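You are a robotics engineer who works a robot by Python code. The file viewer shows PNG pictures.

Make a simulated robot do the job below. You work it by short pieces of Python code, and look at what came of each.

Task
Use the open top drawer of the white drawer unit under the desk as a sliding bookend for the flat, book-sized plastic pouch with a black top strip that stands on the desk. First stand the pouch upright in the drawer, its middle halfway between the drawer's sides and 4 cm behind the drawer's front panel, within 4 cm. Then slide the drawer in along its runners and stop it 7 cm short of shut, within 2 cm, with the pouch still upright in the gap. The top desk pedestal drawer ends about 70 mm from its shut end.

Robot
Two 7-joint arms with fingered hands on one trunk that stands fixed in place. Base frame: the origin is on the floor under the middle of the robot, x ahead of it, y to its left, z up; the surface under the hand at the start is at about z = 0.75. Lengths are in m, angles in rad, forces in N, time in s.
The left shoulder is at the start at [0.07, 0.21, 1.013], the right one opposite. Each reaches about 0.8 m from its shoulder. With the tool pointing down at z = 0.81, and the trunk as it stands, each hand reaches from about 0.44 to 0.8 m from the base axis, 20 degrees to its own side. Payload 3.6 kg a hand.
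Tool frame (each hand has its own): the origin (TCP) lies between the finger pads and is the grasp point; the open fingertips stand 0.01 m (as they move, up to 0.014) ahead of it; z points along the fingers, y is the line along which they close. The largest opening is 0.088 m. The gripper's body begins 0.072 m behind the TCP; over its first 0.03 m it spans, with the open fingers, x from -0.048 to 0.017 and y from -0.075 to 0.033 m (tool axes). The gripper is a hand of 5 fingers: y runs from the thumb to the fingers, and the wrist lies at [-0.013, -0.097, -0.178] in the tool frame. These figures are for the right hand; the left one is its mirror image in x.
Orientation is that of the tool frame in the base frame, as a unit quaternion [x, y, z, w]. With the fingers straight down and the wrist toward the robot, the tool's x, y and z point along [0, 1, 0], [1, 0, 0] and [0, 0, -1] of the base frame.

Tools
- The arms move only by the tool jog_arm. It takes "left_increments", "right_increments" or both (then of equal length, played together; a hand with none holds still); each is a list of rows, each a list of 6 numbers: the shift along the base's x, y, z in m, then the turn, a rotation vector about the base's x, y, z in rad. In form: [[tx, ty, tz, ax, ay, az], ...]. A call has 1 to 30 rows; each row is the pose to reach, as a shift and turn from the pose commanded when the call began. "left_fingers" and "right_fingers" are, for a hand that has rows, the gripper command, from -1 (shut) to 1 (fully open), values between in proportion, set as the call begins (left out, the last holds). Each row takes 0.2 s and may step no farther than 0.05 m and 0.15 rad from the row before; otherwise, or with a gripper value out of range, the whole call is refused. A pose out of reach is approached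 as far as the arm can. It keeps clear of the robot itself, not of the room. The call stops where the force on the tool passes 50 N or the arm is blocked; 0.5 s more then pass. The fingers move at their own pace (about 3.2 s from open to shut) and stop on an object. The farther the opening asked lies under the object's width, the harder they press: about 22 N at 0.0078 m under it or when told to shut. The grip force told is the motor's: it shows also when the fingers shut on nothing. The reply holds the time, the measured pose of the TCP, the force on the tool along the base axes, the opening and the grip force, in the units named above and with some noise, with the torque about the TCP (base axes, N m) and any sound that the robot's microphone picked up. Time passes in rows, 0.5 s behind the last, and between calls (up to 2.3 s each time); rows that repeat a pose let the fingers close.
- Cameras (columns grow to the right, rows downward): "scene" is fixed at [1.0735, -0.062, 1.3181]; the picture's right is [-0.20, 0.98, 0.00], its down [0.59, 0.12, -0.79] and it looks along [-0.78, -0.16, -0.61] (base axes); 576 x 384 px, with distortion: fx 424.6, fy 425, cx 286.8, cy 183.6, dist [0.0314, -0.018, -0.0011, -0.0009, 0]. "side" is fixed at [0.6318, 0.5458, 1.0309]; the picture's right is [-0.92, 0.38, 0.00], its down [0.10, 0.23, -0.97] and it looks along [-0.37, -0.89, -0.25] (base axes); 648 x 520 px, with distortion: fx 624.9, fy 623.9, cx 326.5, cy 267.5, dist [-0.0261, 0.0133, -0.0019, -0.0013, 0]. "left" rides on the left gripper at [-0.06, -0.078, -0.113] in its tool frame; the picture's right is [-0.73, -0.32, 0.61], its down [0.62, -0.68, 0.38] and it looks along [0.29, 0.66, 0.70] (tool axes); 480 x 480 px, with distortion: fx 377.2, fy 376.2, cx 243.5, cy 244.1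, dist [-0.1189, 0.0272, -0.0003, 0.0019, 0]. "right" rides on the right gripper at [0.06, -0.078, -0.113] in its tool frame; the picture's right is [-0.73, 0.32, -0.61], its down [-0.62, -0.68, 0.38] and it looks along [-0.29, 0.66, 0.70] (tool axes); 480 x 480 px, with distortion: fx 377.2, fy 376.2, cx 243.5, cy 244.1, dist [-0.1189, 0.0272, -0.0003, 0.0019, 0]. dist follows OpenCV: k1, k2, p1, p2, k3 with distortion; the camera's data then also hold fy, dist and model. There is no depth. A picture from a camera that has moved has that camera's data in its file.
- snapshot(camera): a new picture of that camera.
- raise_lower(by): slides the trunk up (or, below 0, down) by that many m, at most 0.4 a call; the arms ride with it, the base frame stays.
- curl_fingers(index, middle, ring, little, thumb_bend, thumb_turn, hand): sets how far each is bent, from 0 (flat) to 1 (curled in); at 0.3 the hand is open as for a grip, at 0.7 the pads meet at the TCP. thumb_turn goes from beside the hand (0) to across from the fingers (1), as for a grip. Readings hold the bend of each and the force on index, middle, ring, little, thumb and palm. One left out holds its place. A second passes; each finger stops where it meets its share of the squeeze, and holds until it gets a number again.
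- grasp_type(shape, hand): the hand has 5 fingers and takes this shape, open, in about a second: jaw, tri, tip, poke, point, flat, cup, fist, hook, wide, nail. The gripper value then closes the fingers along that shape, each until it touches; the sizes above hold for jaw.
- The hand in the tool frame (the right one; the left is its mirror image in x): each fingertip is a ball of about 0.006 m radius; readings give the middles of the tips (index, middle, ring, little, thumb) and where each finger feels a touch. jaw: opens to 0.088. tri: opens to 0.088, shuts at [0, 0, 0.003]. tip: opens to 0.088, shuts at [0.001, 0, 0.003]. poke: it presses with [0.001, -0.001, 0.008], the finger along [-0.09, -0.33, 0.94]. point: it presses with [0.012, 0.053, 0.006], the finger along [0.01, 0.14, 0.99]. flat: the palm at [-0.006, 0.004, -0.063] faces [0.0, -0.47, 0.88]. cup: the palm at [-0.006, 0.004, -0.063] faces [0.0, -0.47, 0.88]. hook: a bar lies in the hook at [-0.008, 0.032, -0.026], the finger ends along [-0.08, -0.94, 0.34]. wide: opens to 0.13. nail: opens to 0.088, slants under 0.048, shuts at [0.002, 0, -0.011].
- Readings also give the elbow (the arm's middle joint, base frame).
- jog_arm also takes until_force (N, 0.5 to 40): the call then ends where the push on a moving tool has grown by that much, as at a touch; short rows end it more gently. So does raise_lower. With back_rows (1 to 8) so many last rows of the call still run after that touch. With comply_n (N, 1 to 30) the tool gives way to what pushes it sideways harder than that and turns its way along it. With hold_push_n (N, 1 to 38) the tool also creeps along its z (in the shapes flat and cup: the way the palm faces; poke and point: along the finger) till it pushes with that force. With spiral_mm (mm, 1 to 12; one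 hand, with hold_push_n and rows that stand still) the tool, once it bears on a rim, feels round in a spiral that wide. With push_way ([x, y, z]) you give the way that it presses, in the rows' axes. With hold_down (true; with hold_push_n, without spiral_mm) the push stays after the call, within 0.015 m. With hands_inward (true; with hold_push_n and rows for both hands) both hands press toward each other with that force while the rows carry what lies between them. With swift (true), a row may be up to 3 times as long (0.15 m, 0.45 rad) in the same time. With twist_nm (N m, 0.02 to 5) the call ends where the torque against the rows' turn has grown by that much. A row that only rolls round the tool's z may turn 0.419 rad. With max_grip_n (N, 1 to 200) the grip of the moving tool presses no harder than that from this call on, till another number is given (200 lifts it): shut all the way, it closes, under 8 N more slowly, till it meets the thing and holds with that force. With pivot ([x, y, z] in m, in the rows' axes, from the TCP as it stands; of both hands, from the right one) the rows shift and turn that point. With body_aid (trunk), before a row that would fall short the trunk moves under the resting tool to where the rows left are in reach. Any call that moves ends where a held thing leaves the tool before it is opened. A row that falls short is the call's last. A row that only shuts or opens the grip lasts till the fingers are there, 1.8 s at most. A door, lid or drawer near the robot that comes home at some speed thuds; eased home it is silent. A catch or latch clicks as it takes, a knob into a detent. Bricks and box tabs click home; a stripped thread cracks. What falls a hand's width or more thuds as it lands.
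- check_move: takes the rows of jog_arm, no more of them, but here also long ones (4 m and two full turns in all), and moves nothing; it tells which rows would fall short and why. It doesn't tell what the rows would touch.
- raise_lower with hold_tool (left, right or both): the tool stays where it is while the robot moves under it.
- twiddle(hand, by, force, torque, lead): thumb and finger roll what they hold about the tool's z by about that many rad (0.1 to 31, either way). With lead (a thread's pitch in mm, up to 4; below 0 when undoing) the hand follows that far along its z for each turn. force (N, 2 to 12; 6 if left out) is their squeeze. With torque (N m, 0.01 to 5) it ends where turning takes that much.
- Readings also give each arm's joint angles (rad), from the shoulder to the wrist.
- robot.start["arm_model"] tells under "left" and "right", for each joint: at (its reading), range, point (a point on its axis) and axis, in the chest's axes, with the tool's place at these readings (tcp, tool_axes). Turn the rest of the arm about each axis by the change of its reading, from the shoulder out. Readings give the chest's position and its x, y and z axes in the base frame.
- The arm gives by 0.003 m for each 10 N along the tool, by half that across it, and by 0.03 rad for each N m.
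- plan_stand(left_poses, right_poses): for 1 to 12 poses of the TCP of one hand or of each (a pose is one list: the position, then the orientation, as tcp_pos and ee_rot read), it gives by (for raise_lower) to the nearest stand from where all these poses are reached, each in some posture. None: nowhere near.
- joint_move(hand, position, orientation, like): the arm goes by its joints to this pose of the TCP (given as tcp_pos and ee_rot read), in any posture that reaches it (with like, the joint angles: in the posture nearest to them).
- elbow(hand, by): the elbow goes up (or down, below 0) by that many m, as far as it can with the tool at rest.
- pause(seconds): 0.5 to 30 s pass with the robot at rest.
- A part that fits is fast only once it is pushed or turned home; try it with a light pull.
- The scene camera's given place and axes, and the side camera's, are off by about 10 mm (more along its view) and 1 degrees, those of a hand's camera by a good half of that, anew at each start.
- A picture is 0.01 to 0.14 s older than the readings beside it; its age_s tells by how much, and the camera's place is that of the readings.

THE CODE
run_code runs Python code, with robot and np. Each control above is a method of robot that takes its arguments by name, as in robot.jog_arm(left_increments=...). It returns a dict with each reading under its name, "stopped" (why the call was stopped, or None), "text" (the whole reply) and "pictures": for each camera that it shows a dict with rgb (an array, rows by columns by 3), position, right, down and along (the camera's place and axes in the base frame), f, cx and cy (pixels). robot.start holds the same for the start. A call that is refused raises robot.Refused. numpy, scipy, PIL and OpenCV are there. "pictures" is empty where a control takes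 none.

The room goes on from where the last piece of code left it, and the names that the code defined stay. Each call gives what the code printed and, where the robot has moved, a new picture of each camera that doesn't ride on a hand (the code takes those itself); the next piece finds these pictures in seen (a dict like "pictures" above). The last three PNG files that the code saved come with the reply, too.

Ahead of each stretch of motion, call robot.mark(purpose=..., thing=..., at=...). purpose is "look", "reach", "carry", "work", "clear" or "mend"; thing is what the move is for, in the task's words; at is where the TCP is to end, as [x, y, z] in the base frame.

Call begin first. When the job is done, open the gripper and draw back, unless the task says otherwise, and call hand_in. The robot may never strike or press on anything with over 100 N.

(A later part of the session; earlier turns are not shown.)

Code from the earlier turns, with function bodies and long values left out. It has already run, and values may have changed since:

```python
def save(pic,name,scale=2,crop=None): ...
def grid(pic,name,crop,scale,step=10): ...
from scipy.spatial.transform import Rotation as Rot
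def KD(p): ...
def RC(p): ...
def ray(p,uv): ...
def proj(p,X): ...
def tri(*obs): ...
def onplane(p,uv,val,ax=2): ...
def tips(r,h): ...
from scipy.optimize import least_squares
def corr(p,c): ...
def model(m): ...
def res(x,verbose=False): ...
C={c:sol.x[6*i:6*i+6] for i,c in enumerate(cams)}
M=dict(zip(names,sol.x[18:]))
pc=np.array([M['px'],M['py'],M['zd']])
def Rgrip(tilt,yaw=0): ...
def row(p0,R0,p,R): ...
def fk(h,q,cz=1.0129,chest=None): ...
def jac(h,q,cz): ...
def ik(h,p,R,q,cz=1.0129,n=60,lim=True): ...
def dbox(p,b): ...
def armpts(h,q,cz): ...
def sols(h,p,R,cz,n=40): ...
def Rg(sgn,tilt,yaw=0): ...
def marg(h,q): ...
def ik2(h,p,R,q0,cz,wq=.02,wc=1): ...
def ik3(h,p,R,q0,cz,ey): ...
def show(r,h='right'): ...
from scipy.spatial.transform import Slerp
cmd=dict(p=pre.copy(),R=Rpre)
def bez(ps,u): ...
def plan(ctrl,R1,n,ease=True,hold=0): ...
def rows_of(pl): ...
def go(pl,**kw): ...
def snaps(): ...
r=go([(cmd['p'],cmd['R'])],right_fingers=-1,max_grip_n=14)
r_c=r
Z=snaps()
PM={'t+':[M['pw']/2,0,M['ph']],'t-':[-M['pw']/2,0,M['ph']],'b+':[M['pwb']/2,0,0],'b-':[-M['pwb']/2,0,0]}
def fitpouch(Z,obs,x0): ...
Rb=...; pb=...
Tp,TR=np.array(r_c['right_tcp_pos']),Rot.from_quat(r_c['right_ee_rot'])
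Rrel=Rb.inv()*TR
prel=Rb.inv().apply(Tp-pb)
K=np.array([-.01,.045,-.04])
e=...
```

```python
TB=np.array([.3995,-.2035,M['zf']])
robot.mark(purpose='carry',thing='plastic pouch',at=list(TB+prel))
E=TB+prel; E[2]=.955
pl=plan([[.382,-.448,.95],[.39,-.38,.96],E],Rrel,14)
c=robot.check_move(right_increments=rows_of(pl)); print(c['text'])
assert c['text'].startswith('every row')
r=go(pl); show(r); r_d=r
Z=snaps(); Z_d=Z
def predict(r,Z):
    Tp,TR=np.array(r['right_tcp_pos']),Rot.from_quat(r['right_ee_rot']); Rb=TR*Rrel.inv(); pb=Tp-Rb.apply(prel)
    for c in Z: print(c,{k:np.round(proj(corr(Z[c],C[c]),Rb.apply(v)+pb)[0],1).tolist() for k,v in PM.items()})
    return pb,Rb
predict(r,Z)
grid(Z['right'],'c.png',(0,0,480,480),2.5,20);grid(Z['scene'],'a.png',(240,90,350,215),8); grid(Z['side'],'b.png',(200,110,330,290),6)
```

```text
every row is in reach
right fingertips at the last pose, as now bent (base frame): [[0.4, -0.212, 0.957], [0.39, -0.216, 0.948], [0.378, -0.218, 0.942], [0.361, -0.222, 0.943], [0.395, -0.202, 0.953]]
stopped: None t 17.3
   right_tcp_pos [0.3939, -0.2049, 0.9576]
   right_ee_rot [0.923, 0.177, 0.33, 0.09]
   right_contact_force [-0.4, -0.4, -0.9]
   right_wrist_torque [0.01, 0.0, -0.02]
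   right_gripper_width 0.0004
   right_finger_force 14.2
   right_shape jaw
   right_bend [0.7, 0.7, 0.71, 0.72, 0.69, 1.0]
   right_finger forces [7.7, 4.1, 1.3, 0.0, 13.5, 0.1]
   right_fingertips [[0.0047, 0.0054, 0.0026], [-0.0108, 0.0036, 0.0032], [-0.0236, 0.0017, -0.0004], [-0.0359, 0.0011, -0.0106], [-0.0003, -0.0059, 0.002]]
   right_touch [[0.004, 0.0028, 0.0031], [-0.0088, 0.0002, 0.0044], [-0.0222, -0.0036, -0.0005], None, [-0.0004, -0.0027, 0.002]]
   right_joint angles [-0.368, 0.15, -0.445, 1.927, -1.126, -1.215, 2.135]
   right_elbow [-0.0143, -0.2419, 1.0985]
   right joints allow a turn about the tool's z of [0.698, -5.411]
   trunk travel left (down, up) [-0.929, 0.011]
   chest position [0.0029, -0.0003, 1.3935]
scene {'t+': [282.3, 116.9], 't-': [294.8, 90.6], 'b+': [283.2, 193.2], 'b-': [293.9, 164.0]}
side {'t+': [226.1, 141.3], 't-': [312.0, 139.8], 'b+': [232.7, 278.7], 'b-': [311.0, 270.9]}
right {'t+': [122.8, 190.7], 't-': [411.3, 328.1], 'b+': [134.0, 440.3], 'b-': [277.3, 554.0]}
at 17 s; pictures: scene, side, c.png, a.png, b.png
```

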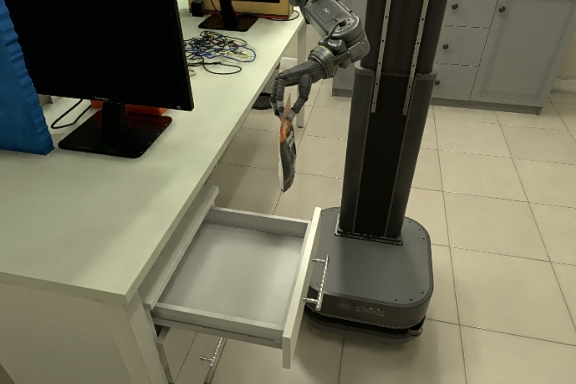

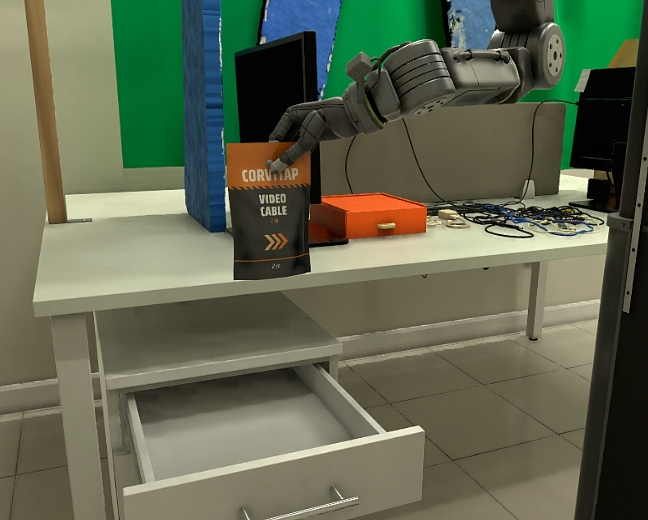

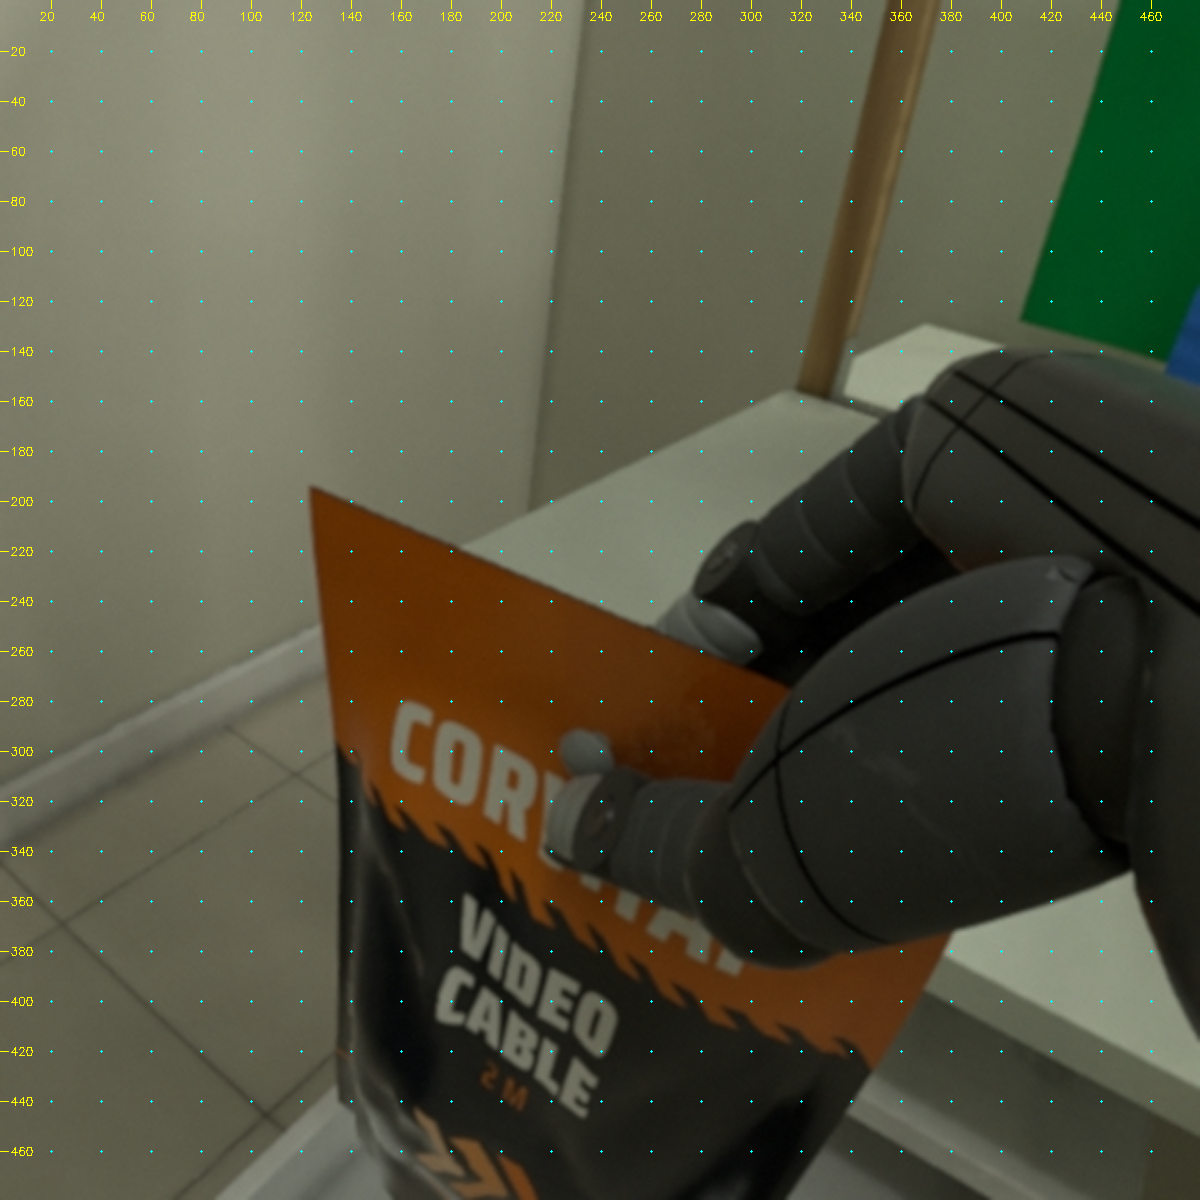

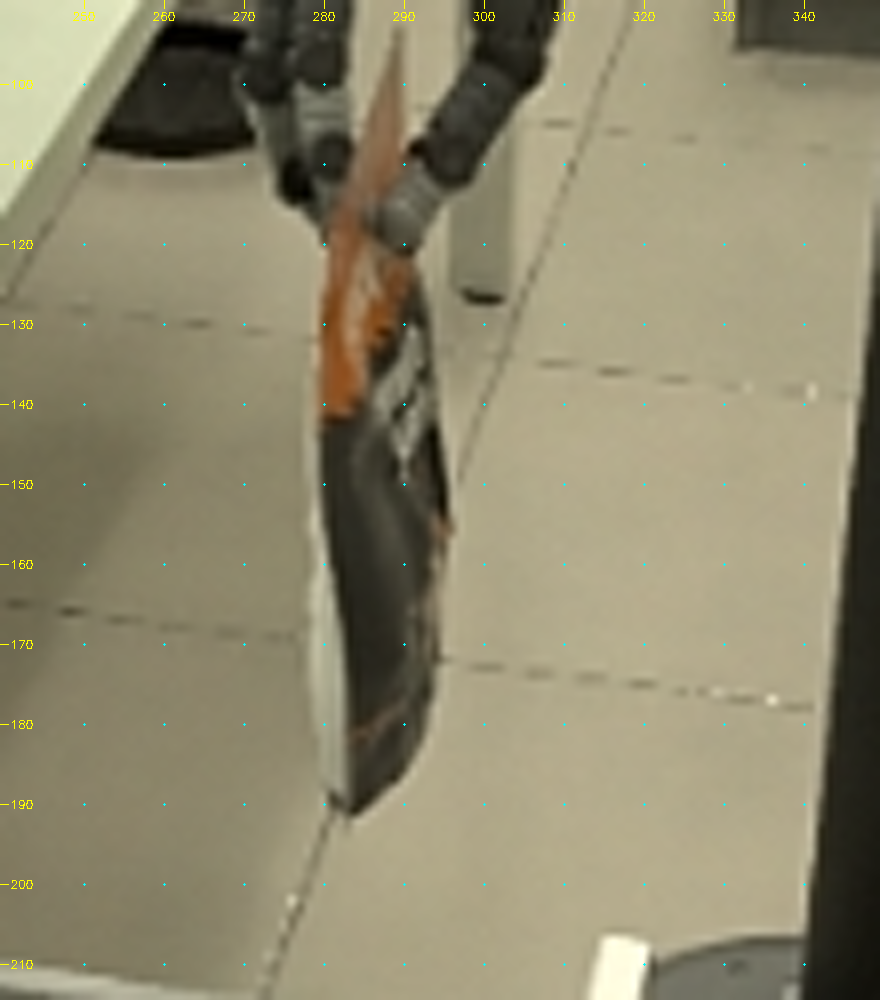

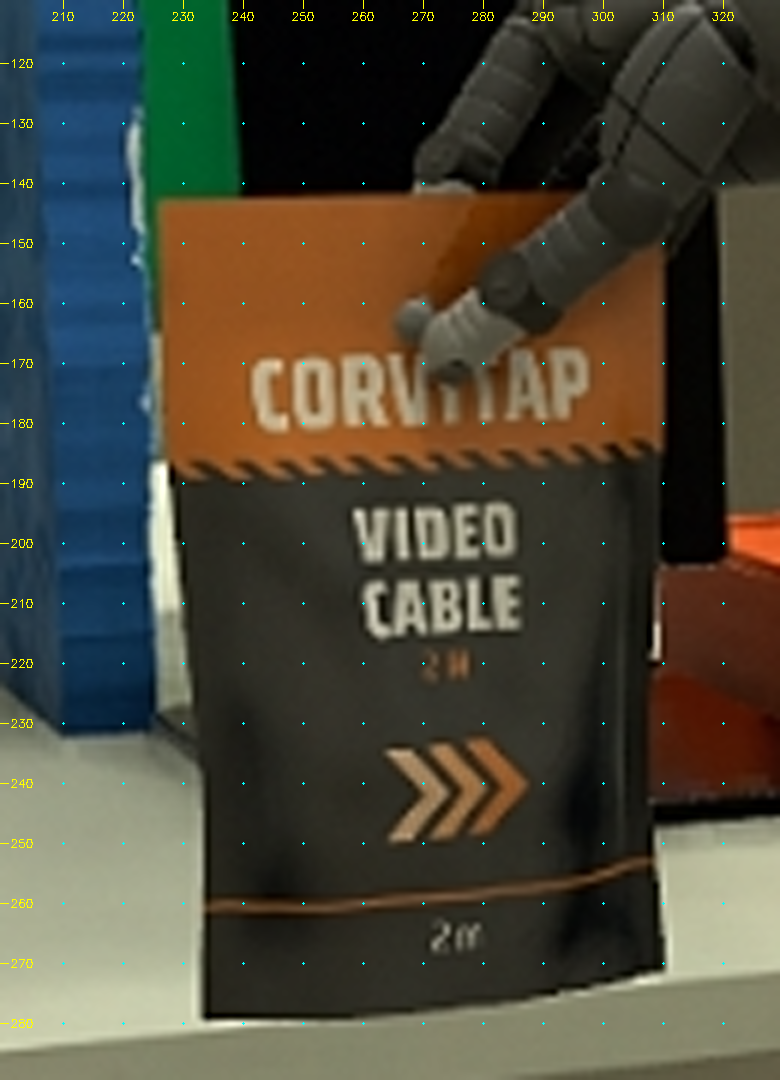

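```python
PM.update({'chev':[-.0014,.0136,.0464],'C':[.0328,.0006,.1314],'P':[-.0322,.0023,.1299],'V':[.0145,.0043,.1013],'O':[-.0127,.0085,.101],'2M':[0,.0099,.0738]})
obs=[('scene','t+',(281,117.5)),('scene','t-',(289.7,92)),('scene','b+',(283.3,191.9)),('side','t+',(225.8,142.5)),('side','b+',(233,279.5)),('side','b-',(310.3,271.3)),
('side','chev',(277,241)),('side','C',(244,175.3)),('side','P',(294.5,173.5)),('right','t+',(123.3,193.8)),('right','b+',(135,440)),('right','C',(163,297)),('right','V',(190,371)),('right','O',(237,409)),('right','2M',(201,434))]
pb,Rb,e=fitpouch(Z,obs,np.r_[.4,-.2,.82,0,0,0]); print(pb,Rb.as_euler('xyz',degrees=True),e)
print(cmd['p'],r['right_tcp_pos'],(Rot.from_quat(r['right_ee_rot'])*cmd['R'].inv()).as_rotvec())
s=robot.snapshot(camera='scene'); print({k:v for k,v in s.items() if k!='pictures'})
```

```text
[ 0.3995 -0.2031  0.817 ] [0.8917 0.2025 3.2964] [ 0.4  0.4  1.1 -1.  -0.   1.9 -0.3  0.4  0.2  0.6 -0.7 -0.5 -0.7  0.9
  0.3 -1.3 -0.2 -0.6  0.6  0.  -0.1  0.8  0.2 -0.8 -0.4 -0.1  0.3  0.6
  1.   0.1]
[ 0.3936 -0.2075  0.955 ] [0.3939, -0.2049, 0.9576] [ 0.0061 -0.0011 -0.0016]
{'stopped': None, 'text': 'taken', 'taken': ''}
at 17 s; pictures: none, as the robot has not moved
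```

```python
r=robot.raise_lower(by=-0.30); show(r); r_e=r
cmd['p']=cmd['p']+[0,0,-.30]
Z=snaps(); Z_e=Z
predict(r,Z)
grid(Z['right'],'c.png',(0,0,480,480),2.5,20);grid(Z['scene'],'a.png',(240,190,350,315),8); grid(Z['side'],'b.png',(200,340,350,500),6)
```

```text
stopped: None t 21.4
   right_tcp_pos [0.3935, -0.2062, 0.6564]
   right_ee_rot [0.923, 0.177, 0.329, 0.093]
   right_contact_force [-0.8, -0.2, -0.2]
   right_wrist_torque [-0.01, 0.0, 0.01]
   right_gripper_width 0.0002
   right_finger_force 13.7
   right_shape jaw
   right_bend [0.7, 0.7, 0.71, 0.72, 0.7, 1.0]
   right_finger forces [7.2, 3.9, 1.3, 0.0, 12.9, 0.0]
   right_fingertips [[0.0047, 0.0054, 0.0026], [-0.0108, 0.0036, 0.0032], [-0.0236, 0.0017, -0.0004], [-0.0359, 0.0011, -0.0106], [-0.0003, -0.0059, 0.002]]
   right_touch [[0.0054, 0.0026, 0.0022], [-0.0091, -0.0001, 0.0041], [-0.0225, -0.003, -0.0005], None, [-0.0011, -0.0028, 0.0019]]
   right_joint angles [-0.367, 0.154, -0.45, 1.93, -1.131, -1.223, 2.131]
   right_elbow [-0.0157, -0.2467, 0.7962]
   trunk travel left (down, up) [-0.629, 0.311]
   chest position [0.0019, -0.0018, 1.0922]
scene {'t+': [282.1, 241.6], 't-': [292.5, 209.5], 'b+': [282.5, 291.6], 'b-': [291.5, 259.8], 'chev': [292.8, 262.8], 'C': [284.6, 247.0], 'P': [291.3, 228.2], 'V': [287.8, 250.9], 'O': [292.0, 243.1], '2M': [291.4, 255.0]}
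side {'t+': [234.8, 375.2], 't-': [312.5, 363.0], 'b+': [240.5, 487.2], 'b-': [311.3, 471.4], 'chev': [280.1, 454.8], 'C': [251.7, 398.9], 'P': [298.0, 392.5], 'V': [266.1, 417.9], 'O': [286.2, 416.0], '2M': [277.9, 436.0]}
right {'t+': [123.2, 192.2], 't-': [406.4, 327.5], 'b+': [134.2, 439.8], 'b-': [276.2, 552.8], 'chev': [190.4, 474.3], 'C': [159.6, 294.5], 'P': [297.1, 384.7], 'V': [183.4, 372.0], 'O': [229.5, 415.1], '2M': [196.9, 436.5]}
at 21 s; pictures: scene, side, c.png, a.png, b.png
```

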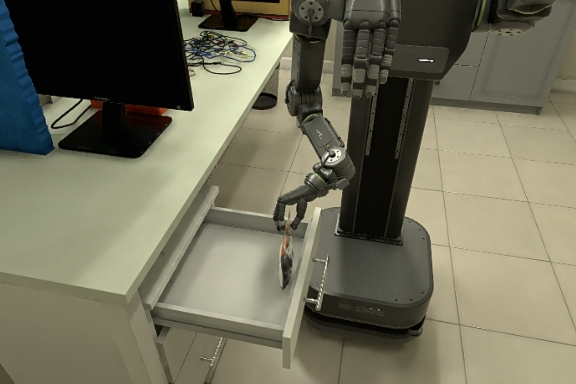

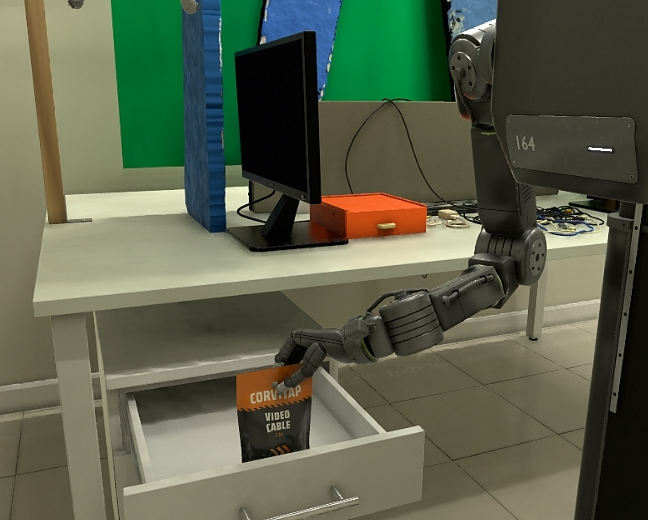

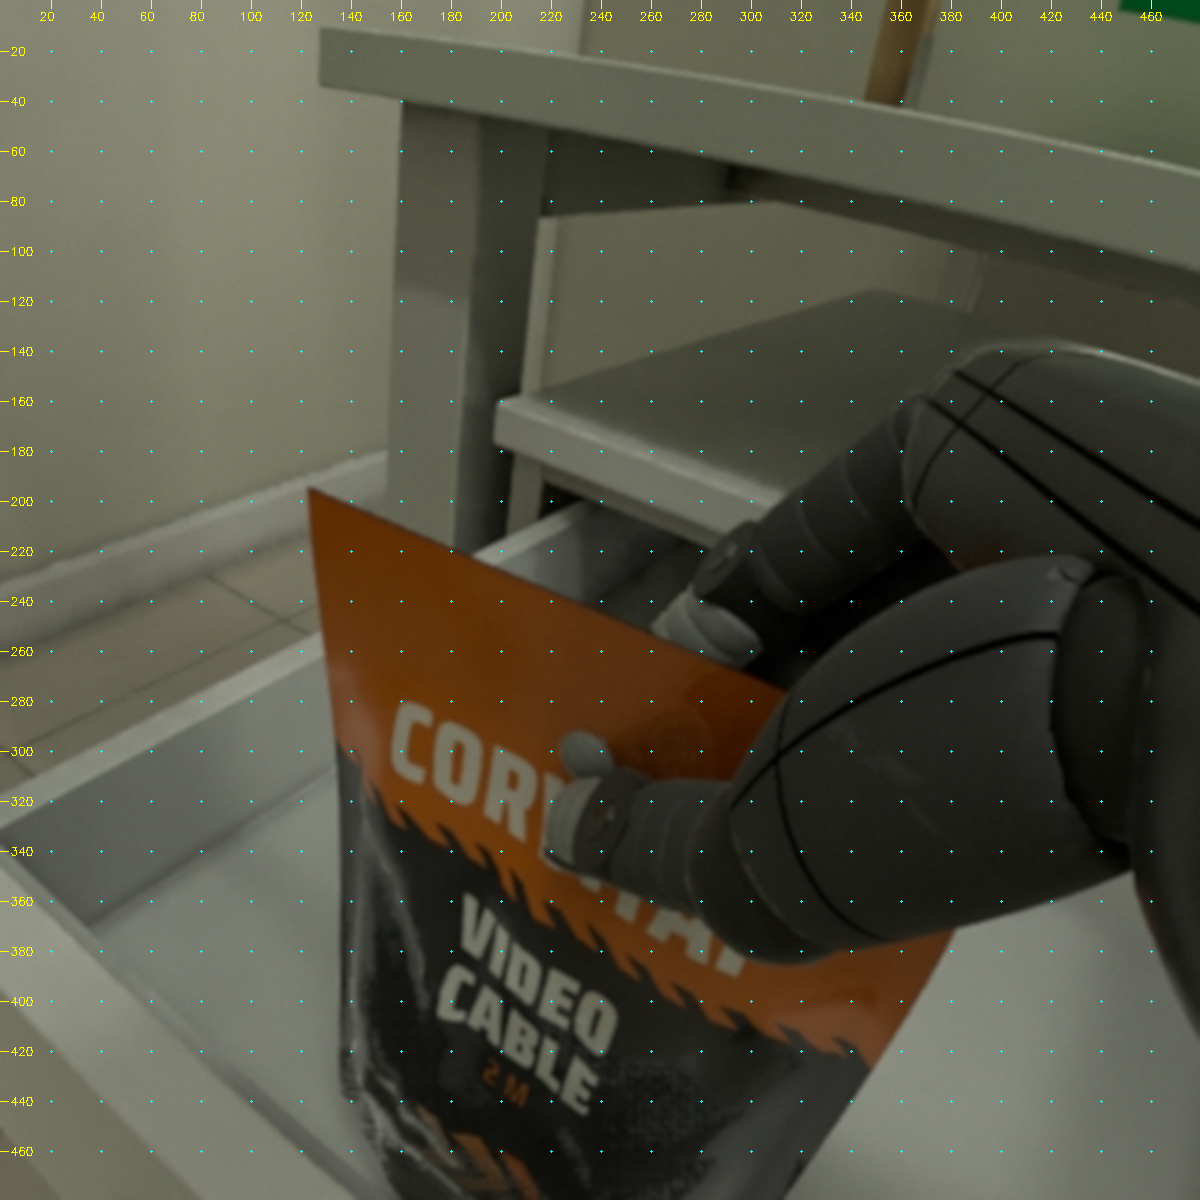

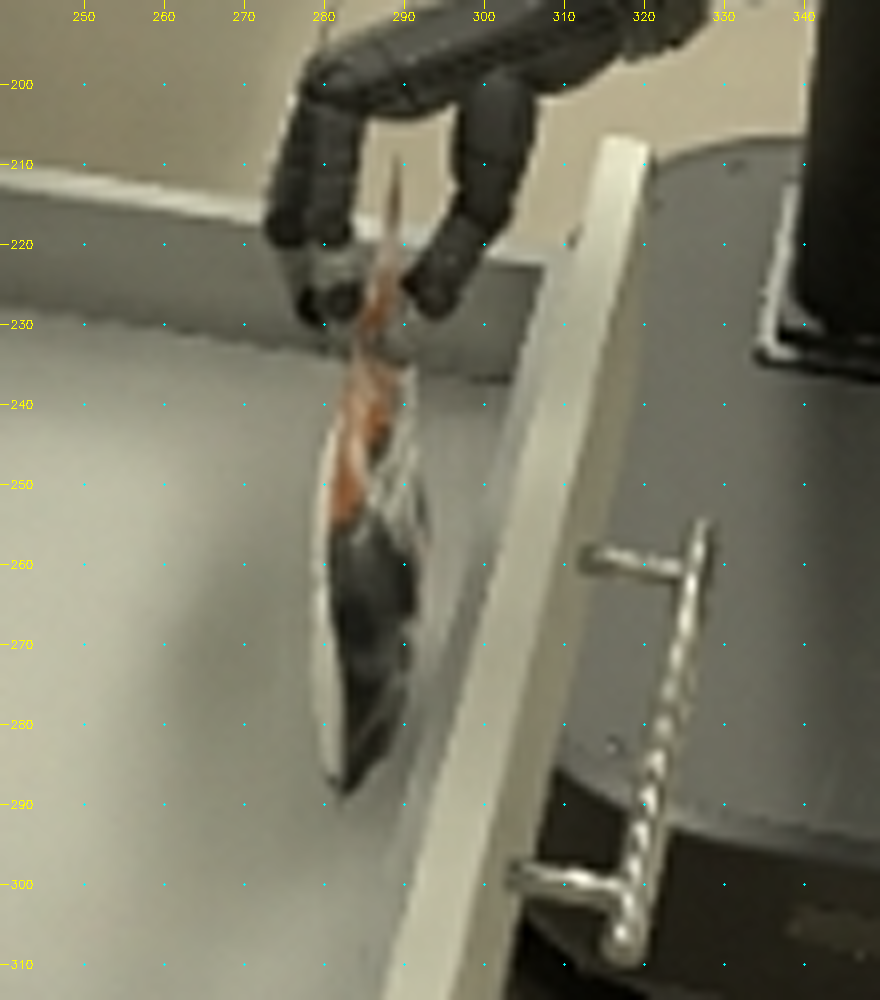

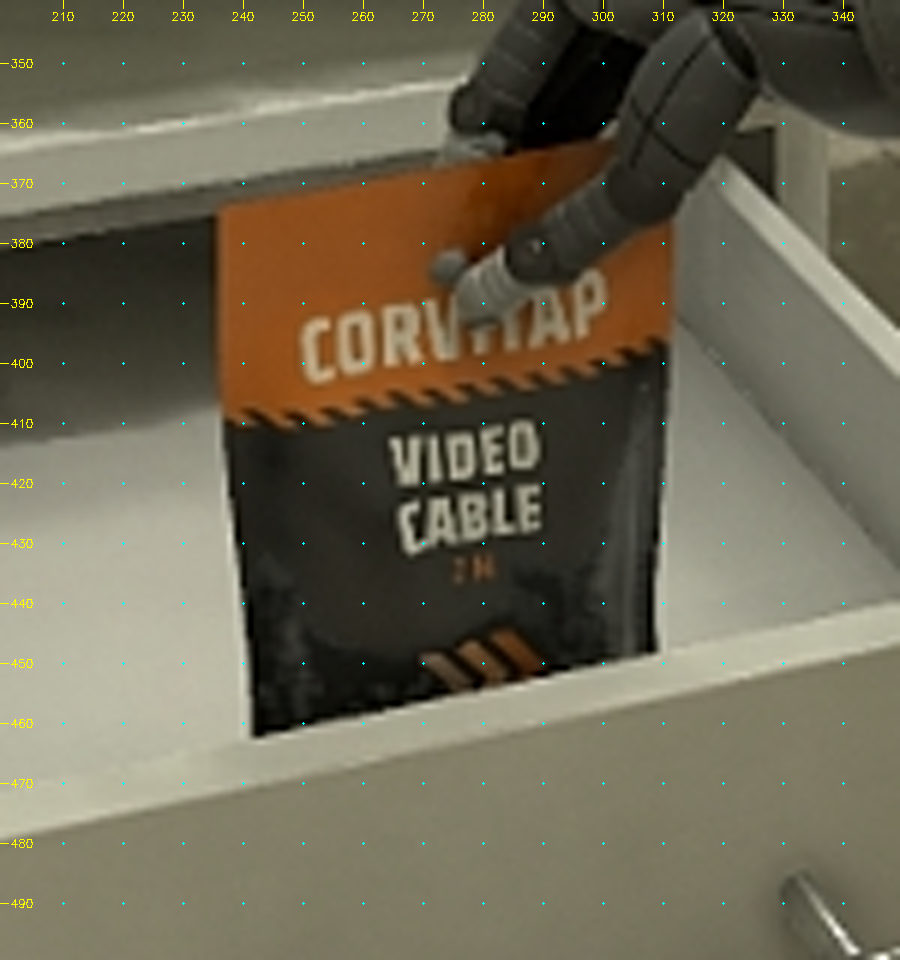

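```python
obs=[('scene','t-',(289,208.5)),('scene','b+',(282.3,289.7)),('side','t+',(235.6,373.7)),('side','C',(252.3,397.7)),('side','P',(298,390.7)),('side','V',(267,416.3)),('side','O',(287.2,413.8)),('side','2M',(278.3,434.2)),
('right','t+',(122.6,194.3)),('right','b+',(135.5,439)),('right','C',(163,297)),('right','V',(190,371)),('right','O',(237,409)),('right','2M',(201.5,434))]
pb,Rb,e=fitpouch(Z,obs,np.r_[.4,-.2,.52,0,0,0]); print(pb,Rb.as_euler('xyz',degrees=True),e)
Qr=corr(Z['right'],C['right'])
for nm,Xw,uv in [('top corner',[M['xa'],M['yt'],M['zt']],(197.5,159.5)),('desk corner',[M['xd'],M['yd'],M['zd']],(128,11)),('inner top corner',[M['xwa'],-.1806,M['zw']],(0,331))]:
    print(nm,proj(Qr,Xw),uv)
print('floor',onplane(Qr,(36,371),M['xwa'],0),onplane(Qr,(130,317),M['xwa'],0),'wall top',onplane(Qr,(20,320),M['xwa'],0),onplane(Qr,(125,259),M['xwa'],0))
print('subfront',onplane(Qr,(36,371),M['zw']),onplane(Qr,(145,478),M['zw']))
```

```text
[ 0.3984 -0.2055  0.5183] [-0.3418 -0.1118  3.5215] [ 1.2  0.1  0.3  1.3  0.5  1.   0.3  0.2 -0.2 -0.3 -0.2  0.3 -0.6  0.3
  0.3 -0.   0.2 -0.8 -0.   0.4 -0.  -1.1 -0.3 -0.3  0.5  0.5  1.  -0.2]
top corner [[199.8403 160.7434]] (197.5, 159.5)
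desk corner [[129.256   8.186]] (128, 11)
inner top corner [[ -5.0052 333.093 ]] (0, 331)
floor [ 0.5641 -0.2015  0.4929] [ 0.5641 -0.3028  0.4844] wall top [ 0.5641 -0.1992  0.5501] [ 0.5641 -0.2986  0.556 ]
subfront [ 0.5161 -0.1815  0.5503] [ 0.4182 -0.1782  0.5503]
at 21 s; pictures: none, as the robot has not moved
```

```python
R1=Rot.from_euler('z',-np.radians(3.2))*cmd['R']; p0=cmd['p'].copy(); sl=Slerp([0,1],Rot.concatenate([cmd['R'],R1]))
dz=list(np.cumsum([.003,.0045,.0045,.004,.003,.002]+[.0013]*14))
pl=[(p0+np.array([.001,.002,0])*min(1,d/.019)+[0,0,-d],sl(min(1,d/.019))) for d in dz]
r=go(pl,until_force=2.0); show(r); r_f=r
Z=snaps(); Z_f=Z
grid(Z['right'],'c.png',(0,0,480,480),2.5,20);grid(Z['scene'],'a.png',(240,190,350,315),8); grid(Z['side'],'b.png',(200,340,350,500),6)
```

```text
stopped: stopped in row 11 (right hand): the force on the tool changed by as much as was asked; the commanded pose now lies on the row's line, as far along as the tool got t 24.1
   right_tcp_pos [0.3956, -0.2055, 0.6333]
   right_ee_rot [0.927, 0.154, 0.326, 0.101]
   right_contact_force [0.8, 0.0, -1.1]
   right_wrist_torque [0.01, 0.02, -0.02]
   right_gripper_width 0.0002
   right_finger_force 14.0
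   right_shape jaw
   right_bend [0.7, 0.7, 0.71, 0.72, 0.7, 1.0]
   right_finger forces [7.1, 4.9, 1.2, 0.0, 13.7, 0.1]
   right_fingertips [[0.0047, 0.0054, 0.0026], [-0.0086, 0.004, 0.003], [-0.0236, 0.0017, -0.0004], [-0.0359, 0.0011, -0.0106], [-0.0007, -0.0077, 0.001]]
   right_touch [[0.0053, 0.0033, 0.0021], [-0.0074, 0.0, 0.0035], [-0.0215, -0.0032, 0.0], None, [-0.0019, -0.003, 0.0026]]
   right_joint angles [-0.337, 0.112, -0.445, 1.815, -1.175, -1.225, 2.215]
   right_elbow [-0.0064, -0.2311, 0.7949]
   right joints allow a turn about the tool's z of [0.698, -5.411]
   trunk travel left (down, up) [-0.628, 0.312]
   chest position [0.0019, -0.0017, 1.0924]
   stopped in row 11 (right hand) the force on the tool changed by as much as was asked; the commanded pose now lies on the row's line, as far along as the tool got
at 24 s; pictures: scene, side, c.png, a.png, b.png
```

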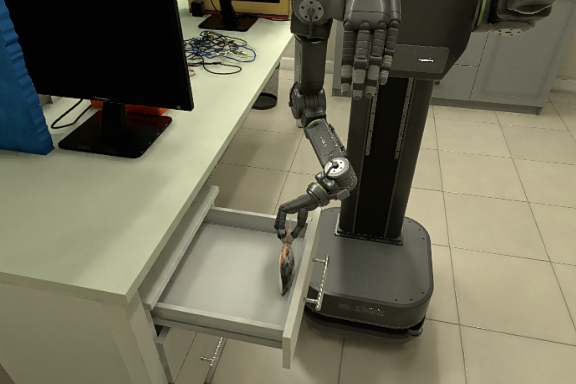

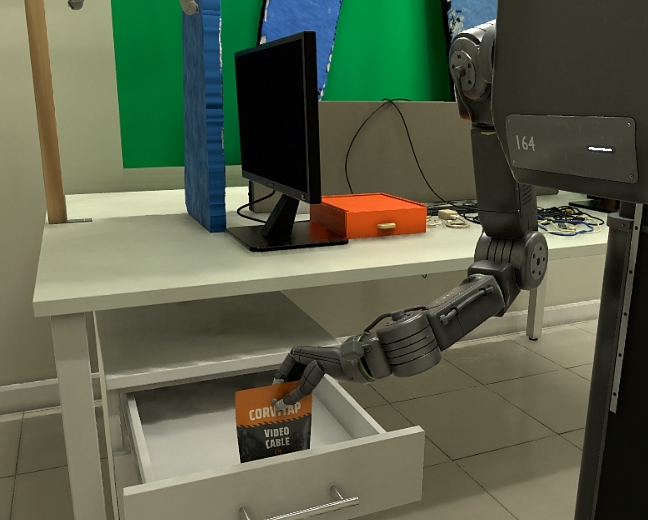

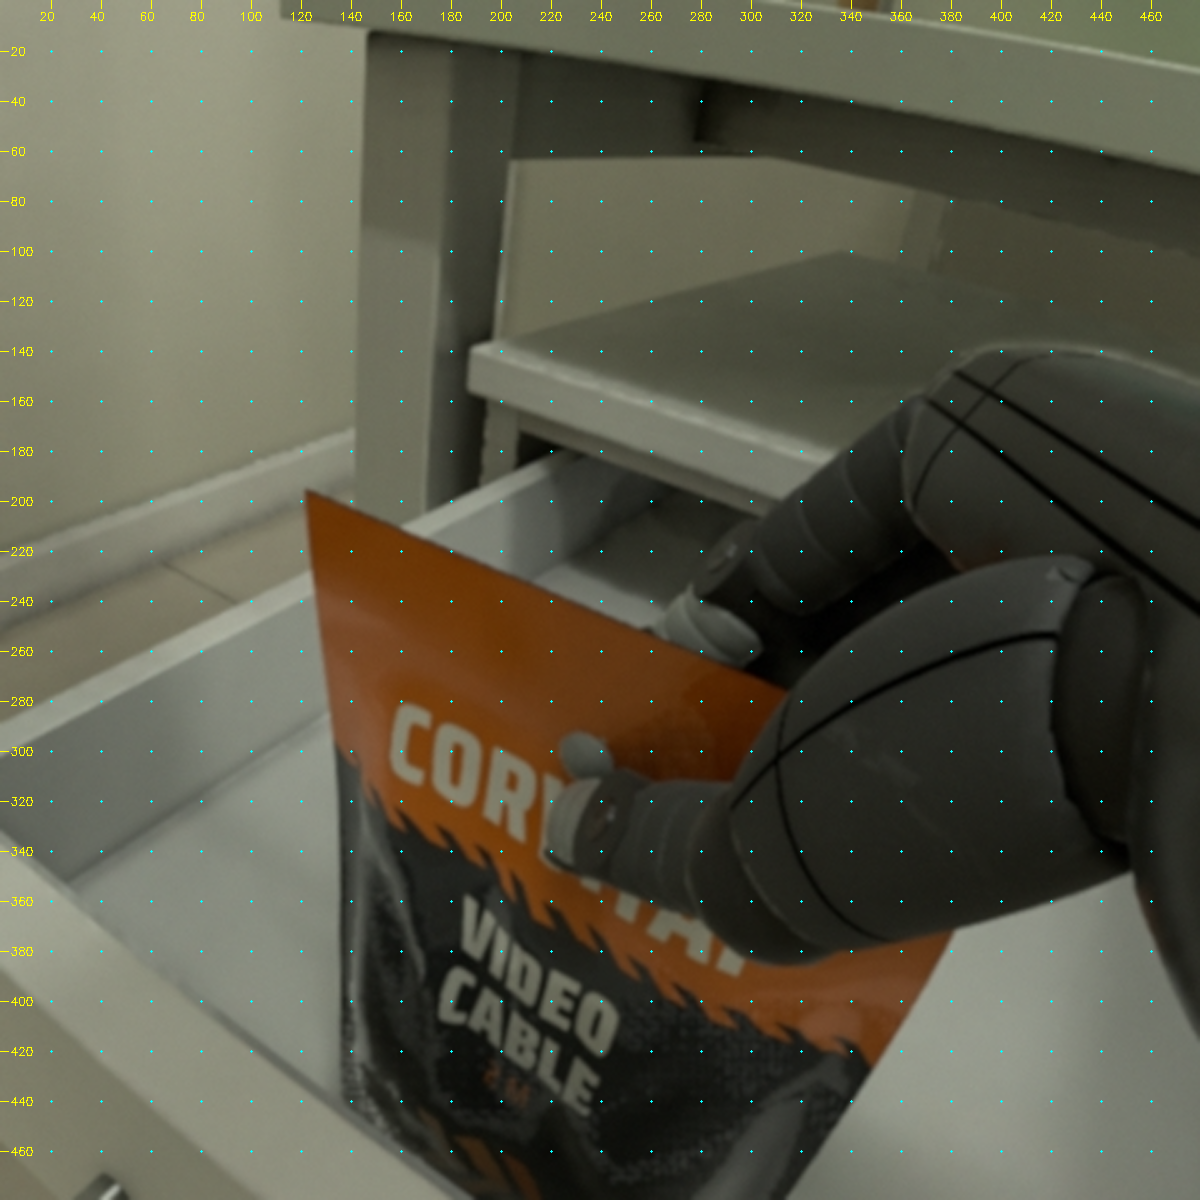

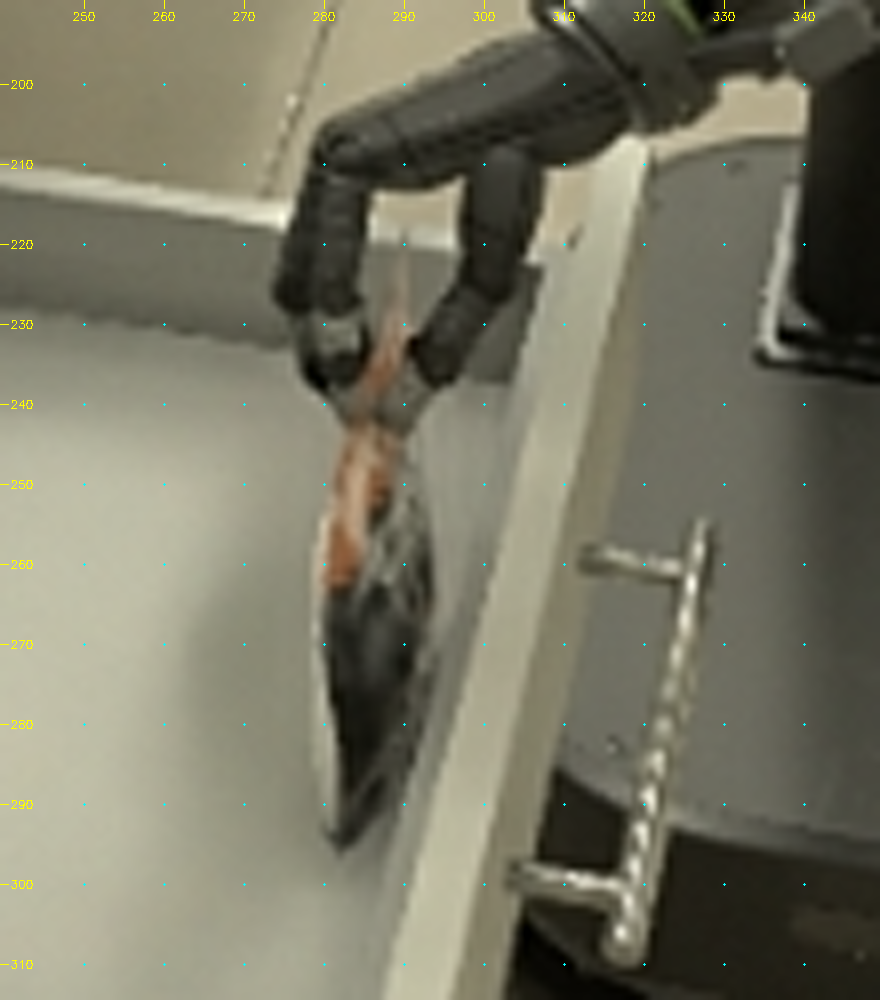

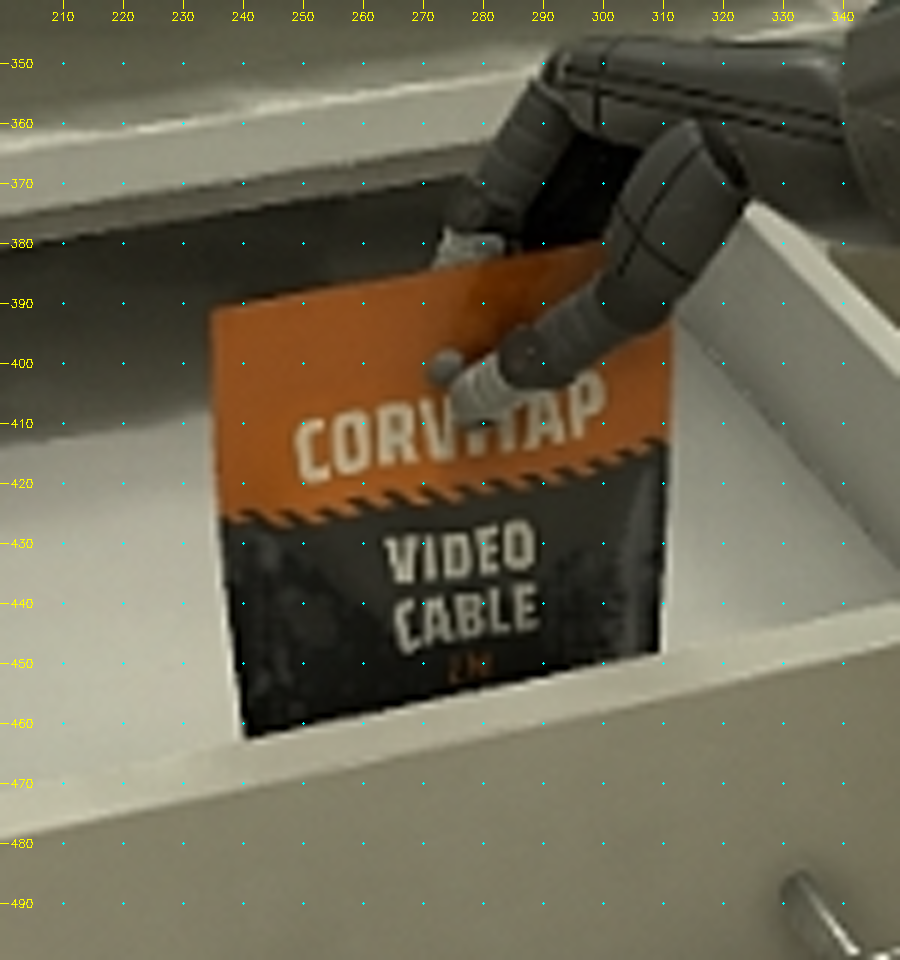

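```python
p0=cmd['p'].copy()
pl=[(p0+[0,0,-d],cmd['R']) for d in [.001,.002,.002,.002]]
r=go(pl); show(r); r_f=r
Z=snaps(); Z_f=Z
grid(Z['right'],'c.png',(0,0,480,480),2.5,20);grid(Z['scene'],'a.png',(240,190,350,315),8)
```

```text
stopped: None t 24.9
   right_tcp_pos [0.395, -0.204, 0.633]
   right_ee_rot [0.927, 0.154, 0.326, 0.101]
   right_contact_force [-0.8, -0.4, 4.3]
   right_mean force [-0.68, 0.35, 3.39]
   right_wrist_torque [0.0, 0.02, 0.01]
   right_gripper_width 0.0002
   right_finger_force 13.9
   right_shape jaw
   right_bend [0.7, 0.7, 0.71, 0.72, 0.7, 1.0]
   right_finger forces [7.7, 5.6, 1.5, 0.0, 13.9, 0.0]
   right_fingertips [[0.0047, 0.0054, 0.0026], [-0.0086, 0.004, 0.003], [-0.0236, 0.0017, -0.0004], [-0.0359, 0.0011, -0.0106], [-0.0007, -0.0077, 0.001]]
   right_touch [[0.0046, 0.0031, 0.0031], [-0.0083, 0.0012, 0.0043], [-0.0221, -0.0021, -0.0005], None, [-0.0011, -0.0028, 0.0018]]
   right_joint angles [-0.333, 0.11, -0.447, 1.81, -1.178, -1.225, 2.217]
   right_elbow [-0.0055, -0.2323, 0.7937]
   right joints allow a turn about the tool's z of [0.698, -5.411]
   trunk travel left (down, up) [-0.628, 0.312]
   chest position [0.0024, -0.0008, 1.0918]
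at 25 s; pictures: scene, side, c.png, a.png
```

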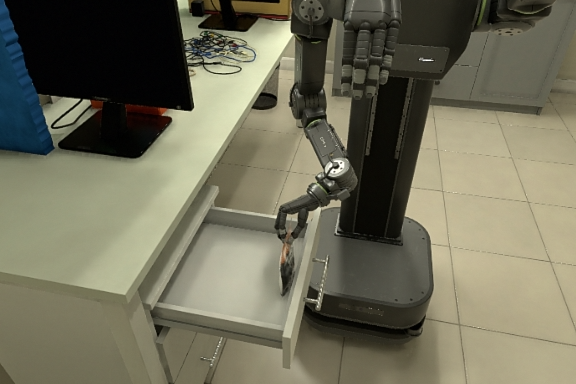

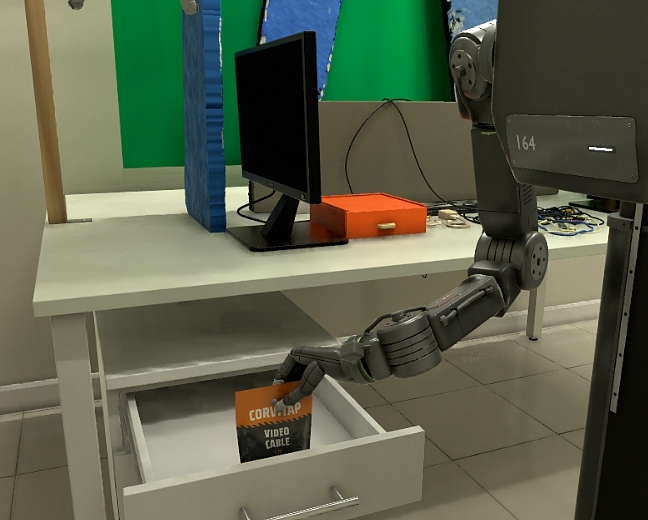

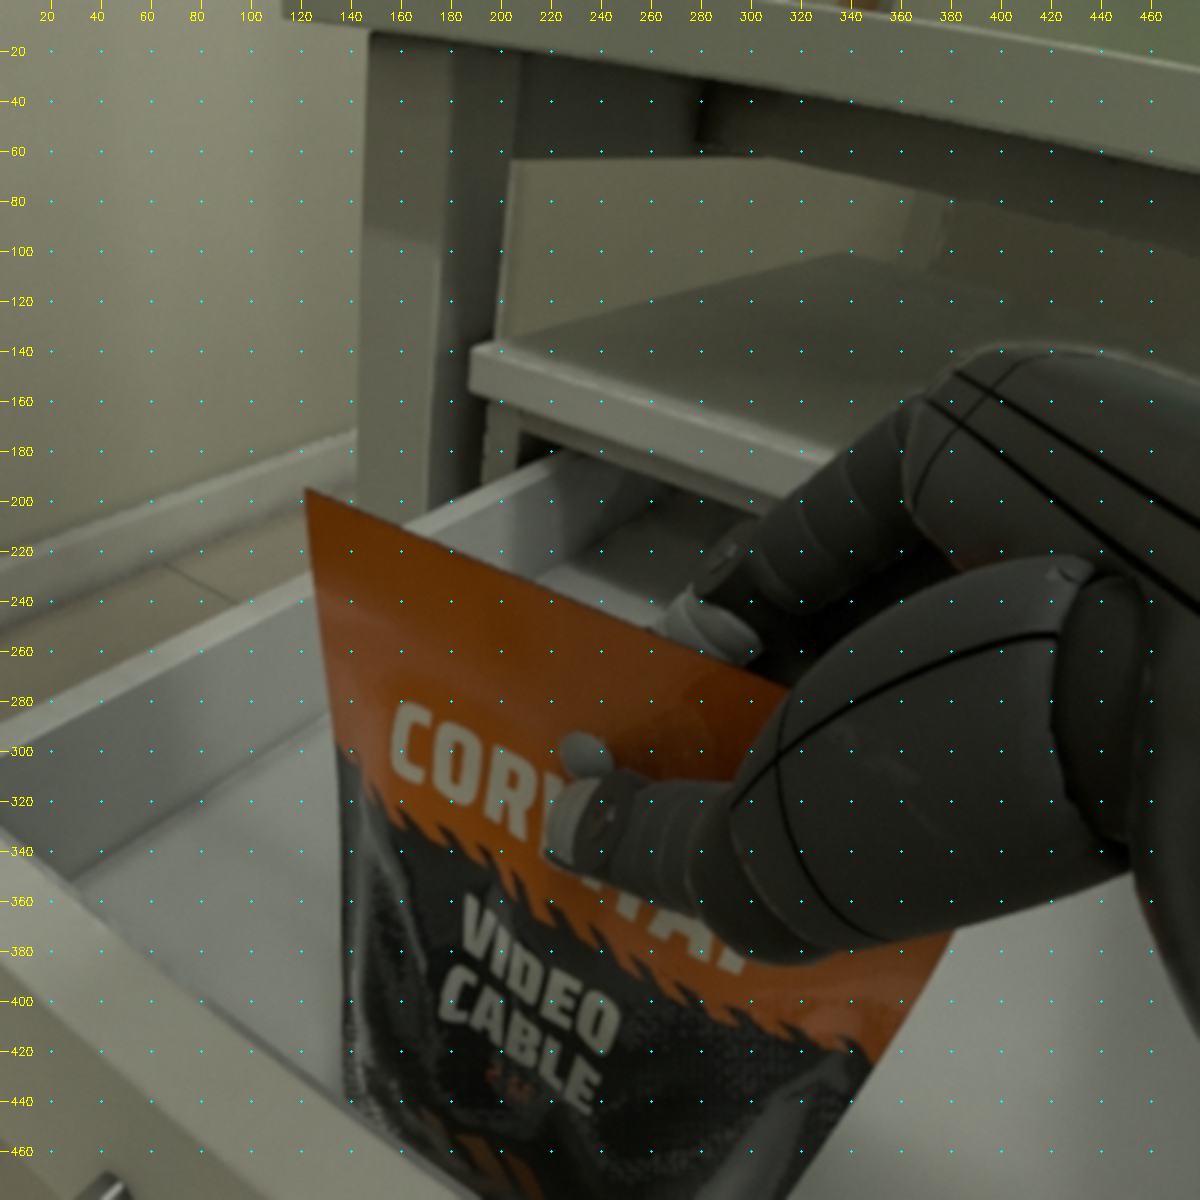

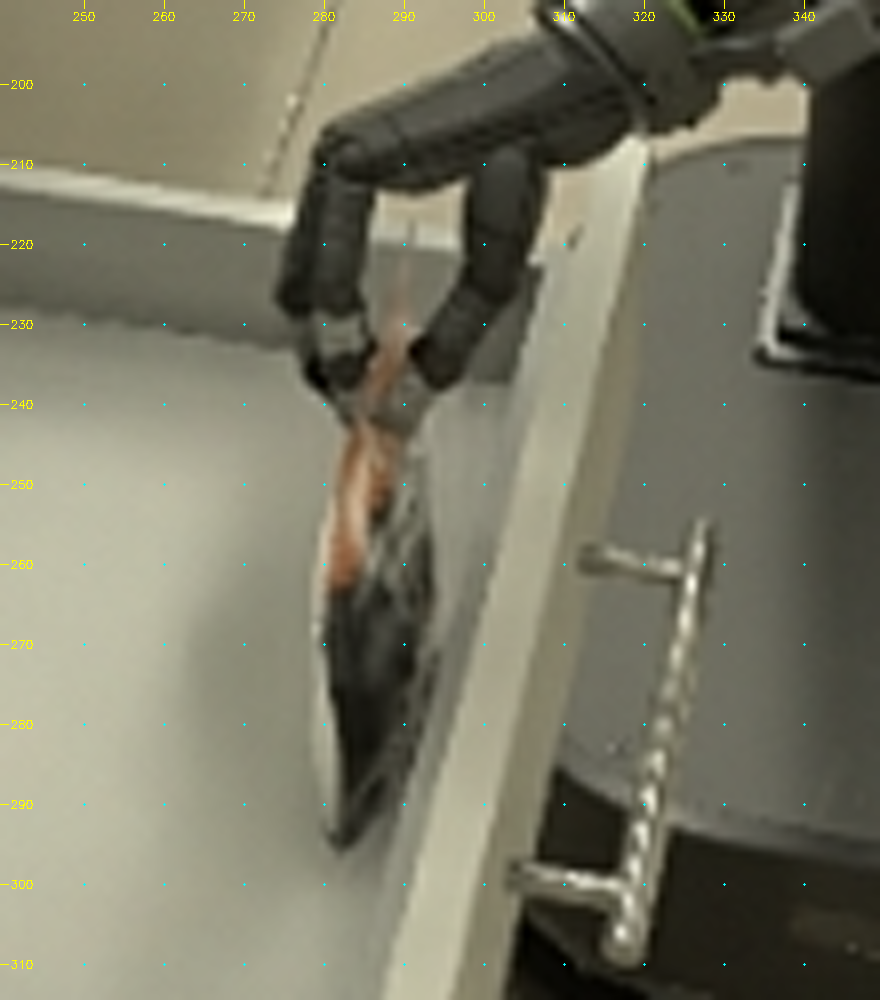

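```python
robot.mark(purpose='clear',thing='plastic pouch',at=[.385,-.2,.71])
r=go([(cmd['p'],cmd['R'])],right_fingers=-0.15); show(r); r_o=r
Z=snaps(); Z_o=Z
grid(Z['right'],'c.png',(0,0,480,480),2.5,20);grid(Z['scene'],'a.png',(240,190,350,315),8); grid(Z['side'],'b.png',(200,340,350,500),6)
```

```text
stopped: None t 27.5
   right_tcp_pos [0.3959, -0.2045, 0.6313]
   right_ee_rot [0.927, 0.155, 0.326, 0.101]
   right_contact_force [0.2, -0.2, 0.5]
   right_mean force [-0.06, -0.14, 0.32]
   right_wrist_torque [0.01, 0.06, 0.03]
   right_gripper_width 0.0354
   right_finger_force 0.0
   right_shape jaw
   right_bend [0.53, 0.52, 0.53, 0.53, 0.54, 1.0]
   right_finger forces [0.1, 0.0, 0.1, 0.0, 0.0, 0.1]
   right_fingertips [[0.0055, 0.0243, 0.0029], [-0.0085, 0.0249, 0.0046], [-0.0227, 0.0253, 0.0002], [-0.0357, 0.0271, -0.0097], [-0.0004, -0.0249, 0.0032]]
   right_joint angles [-0.335, 0.11, -0.445, 1.808, -1.178, -1.223, 2.218]
   right_elbow [-0.0055, -0.2323, 0.7937]
   right joints allow a turn about the tool's z of [0.698, -5.411]
   trunk travel left (down, up) [-0.628, 0.312]
   chest position [0.0028, -0.001, 1.0917]
at 28 s; pictures: scene, side, c.png, a.png, b.png
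```

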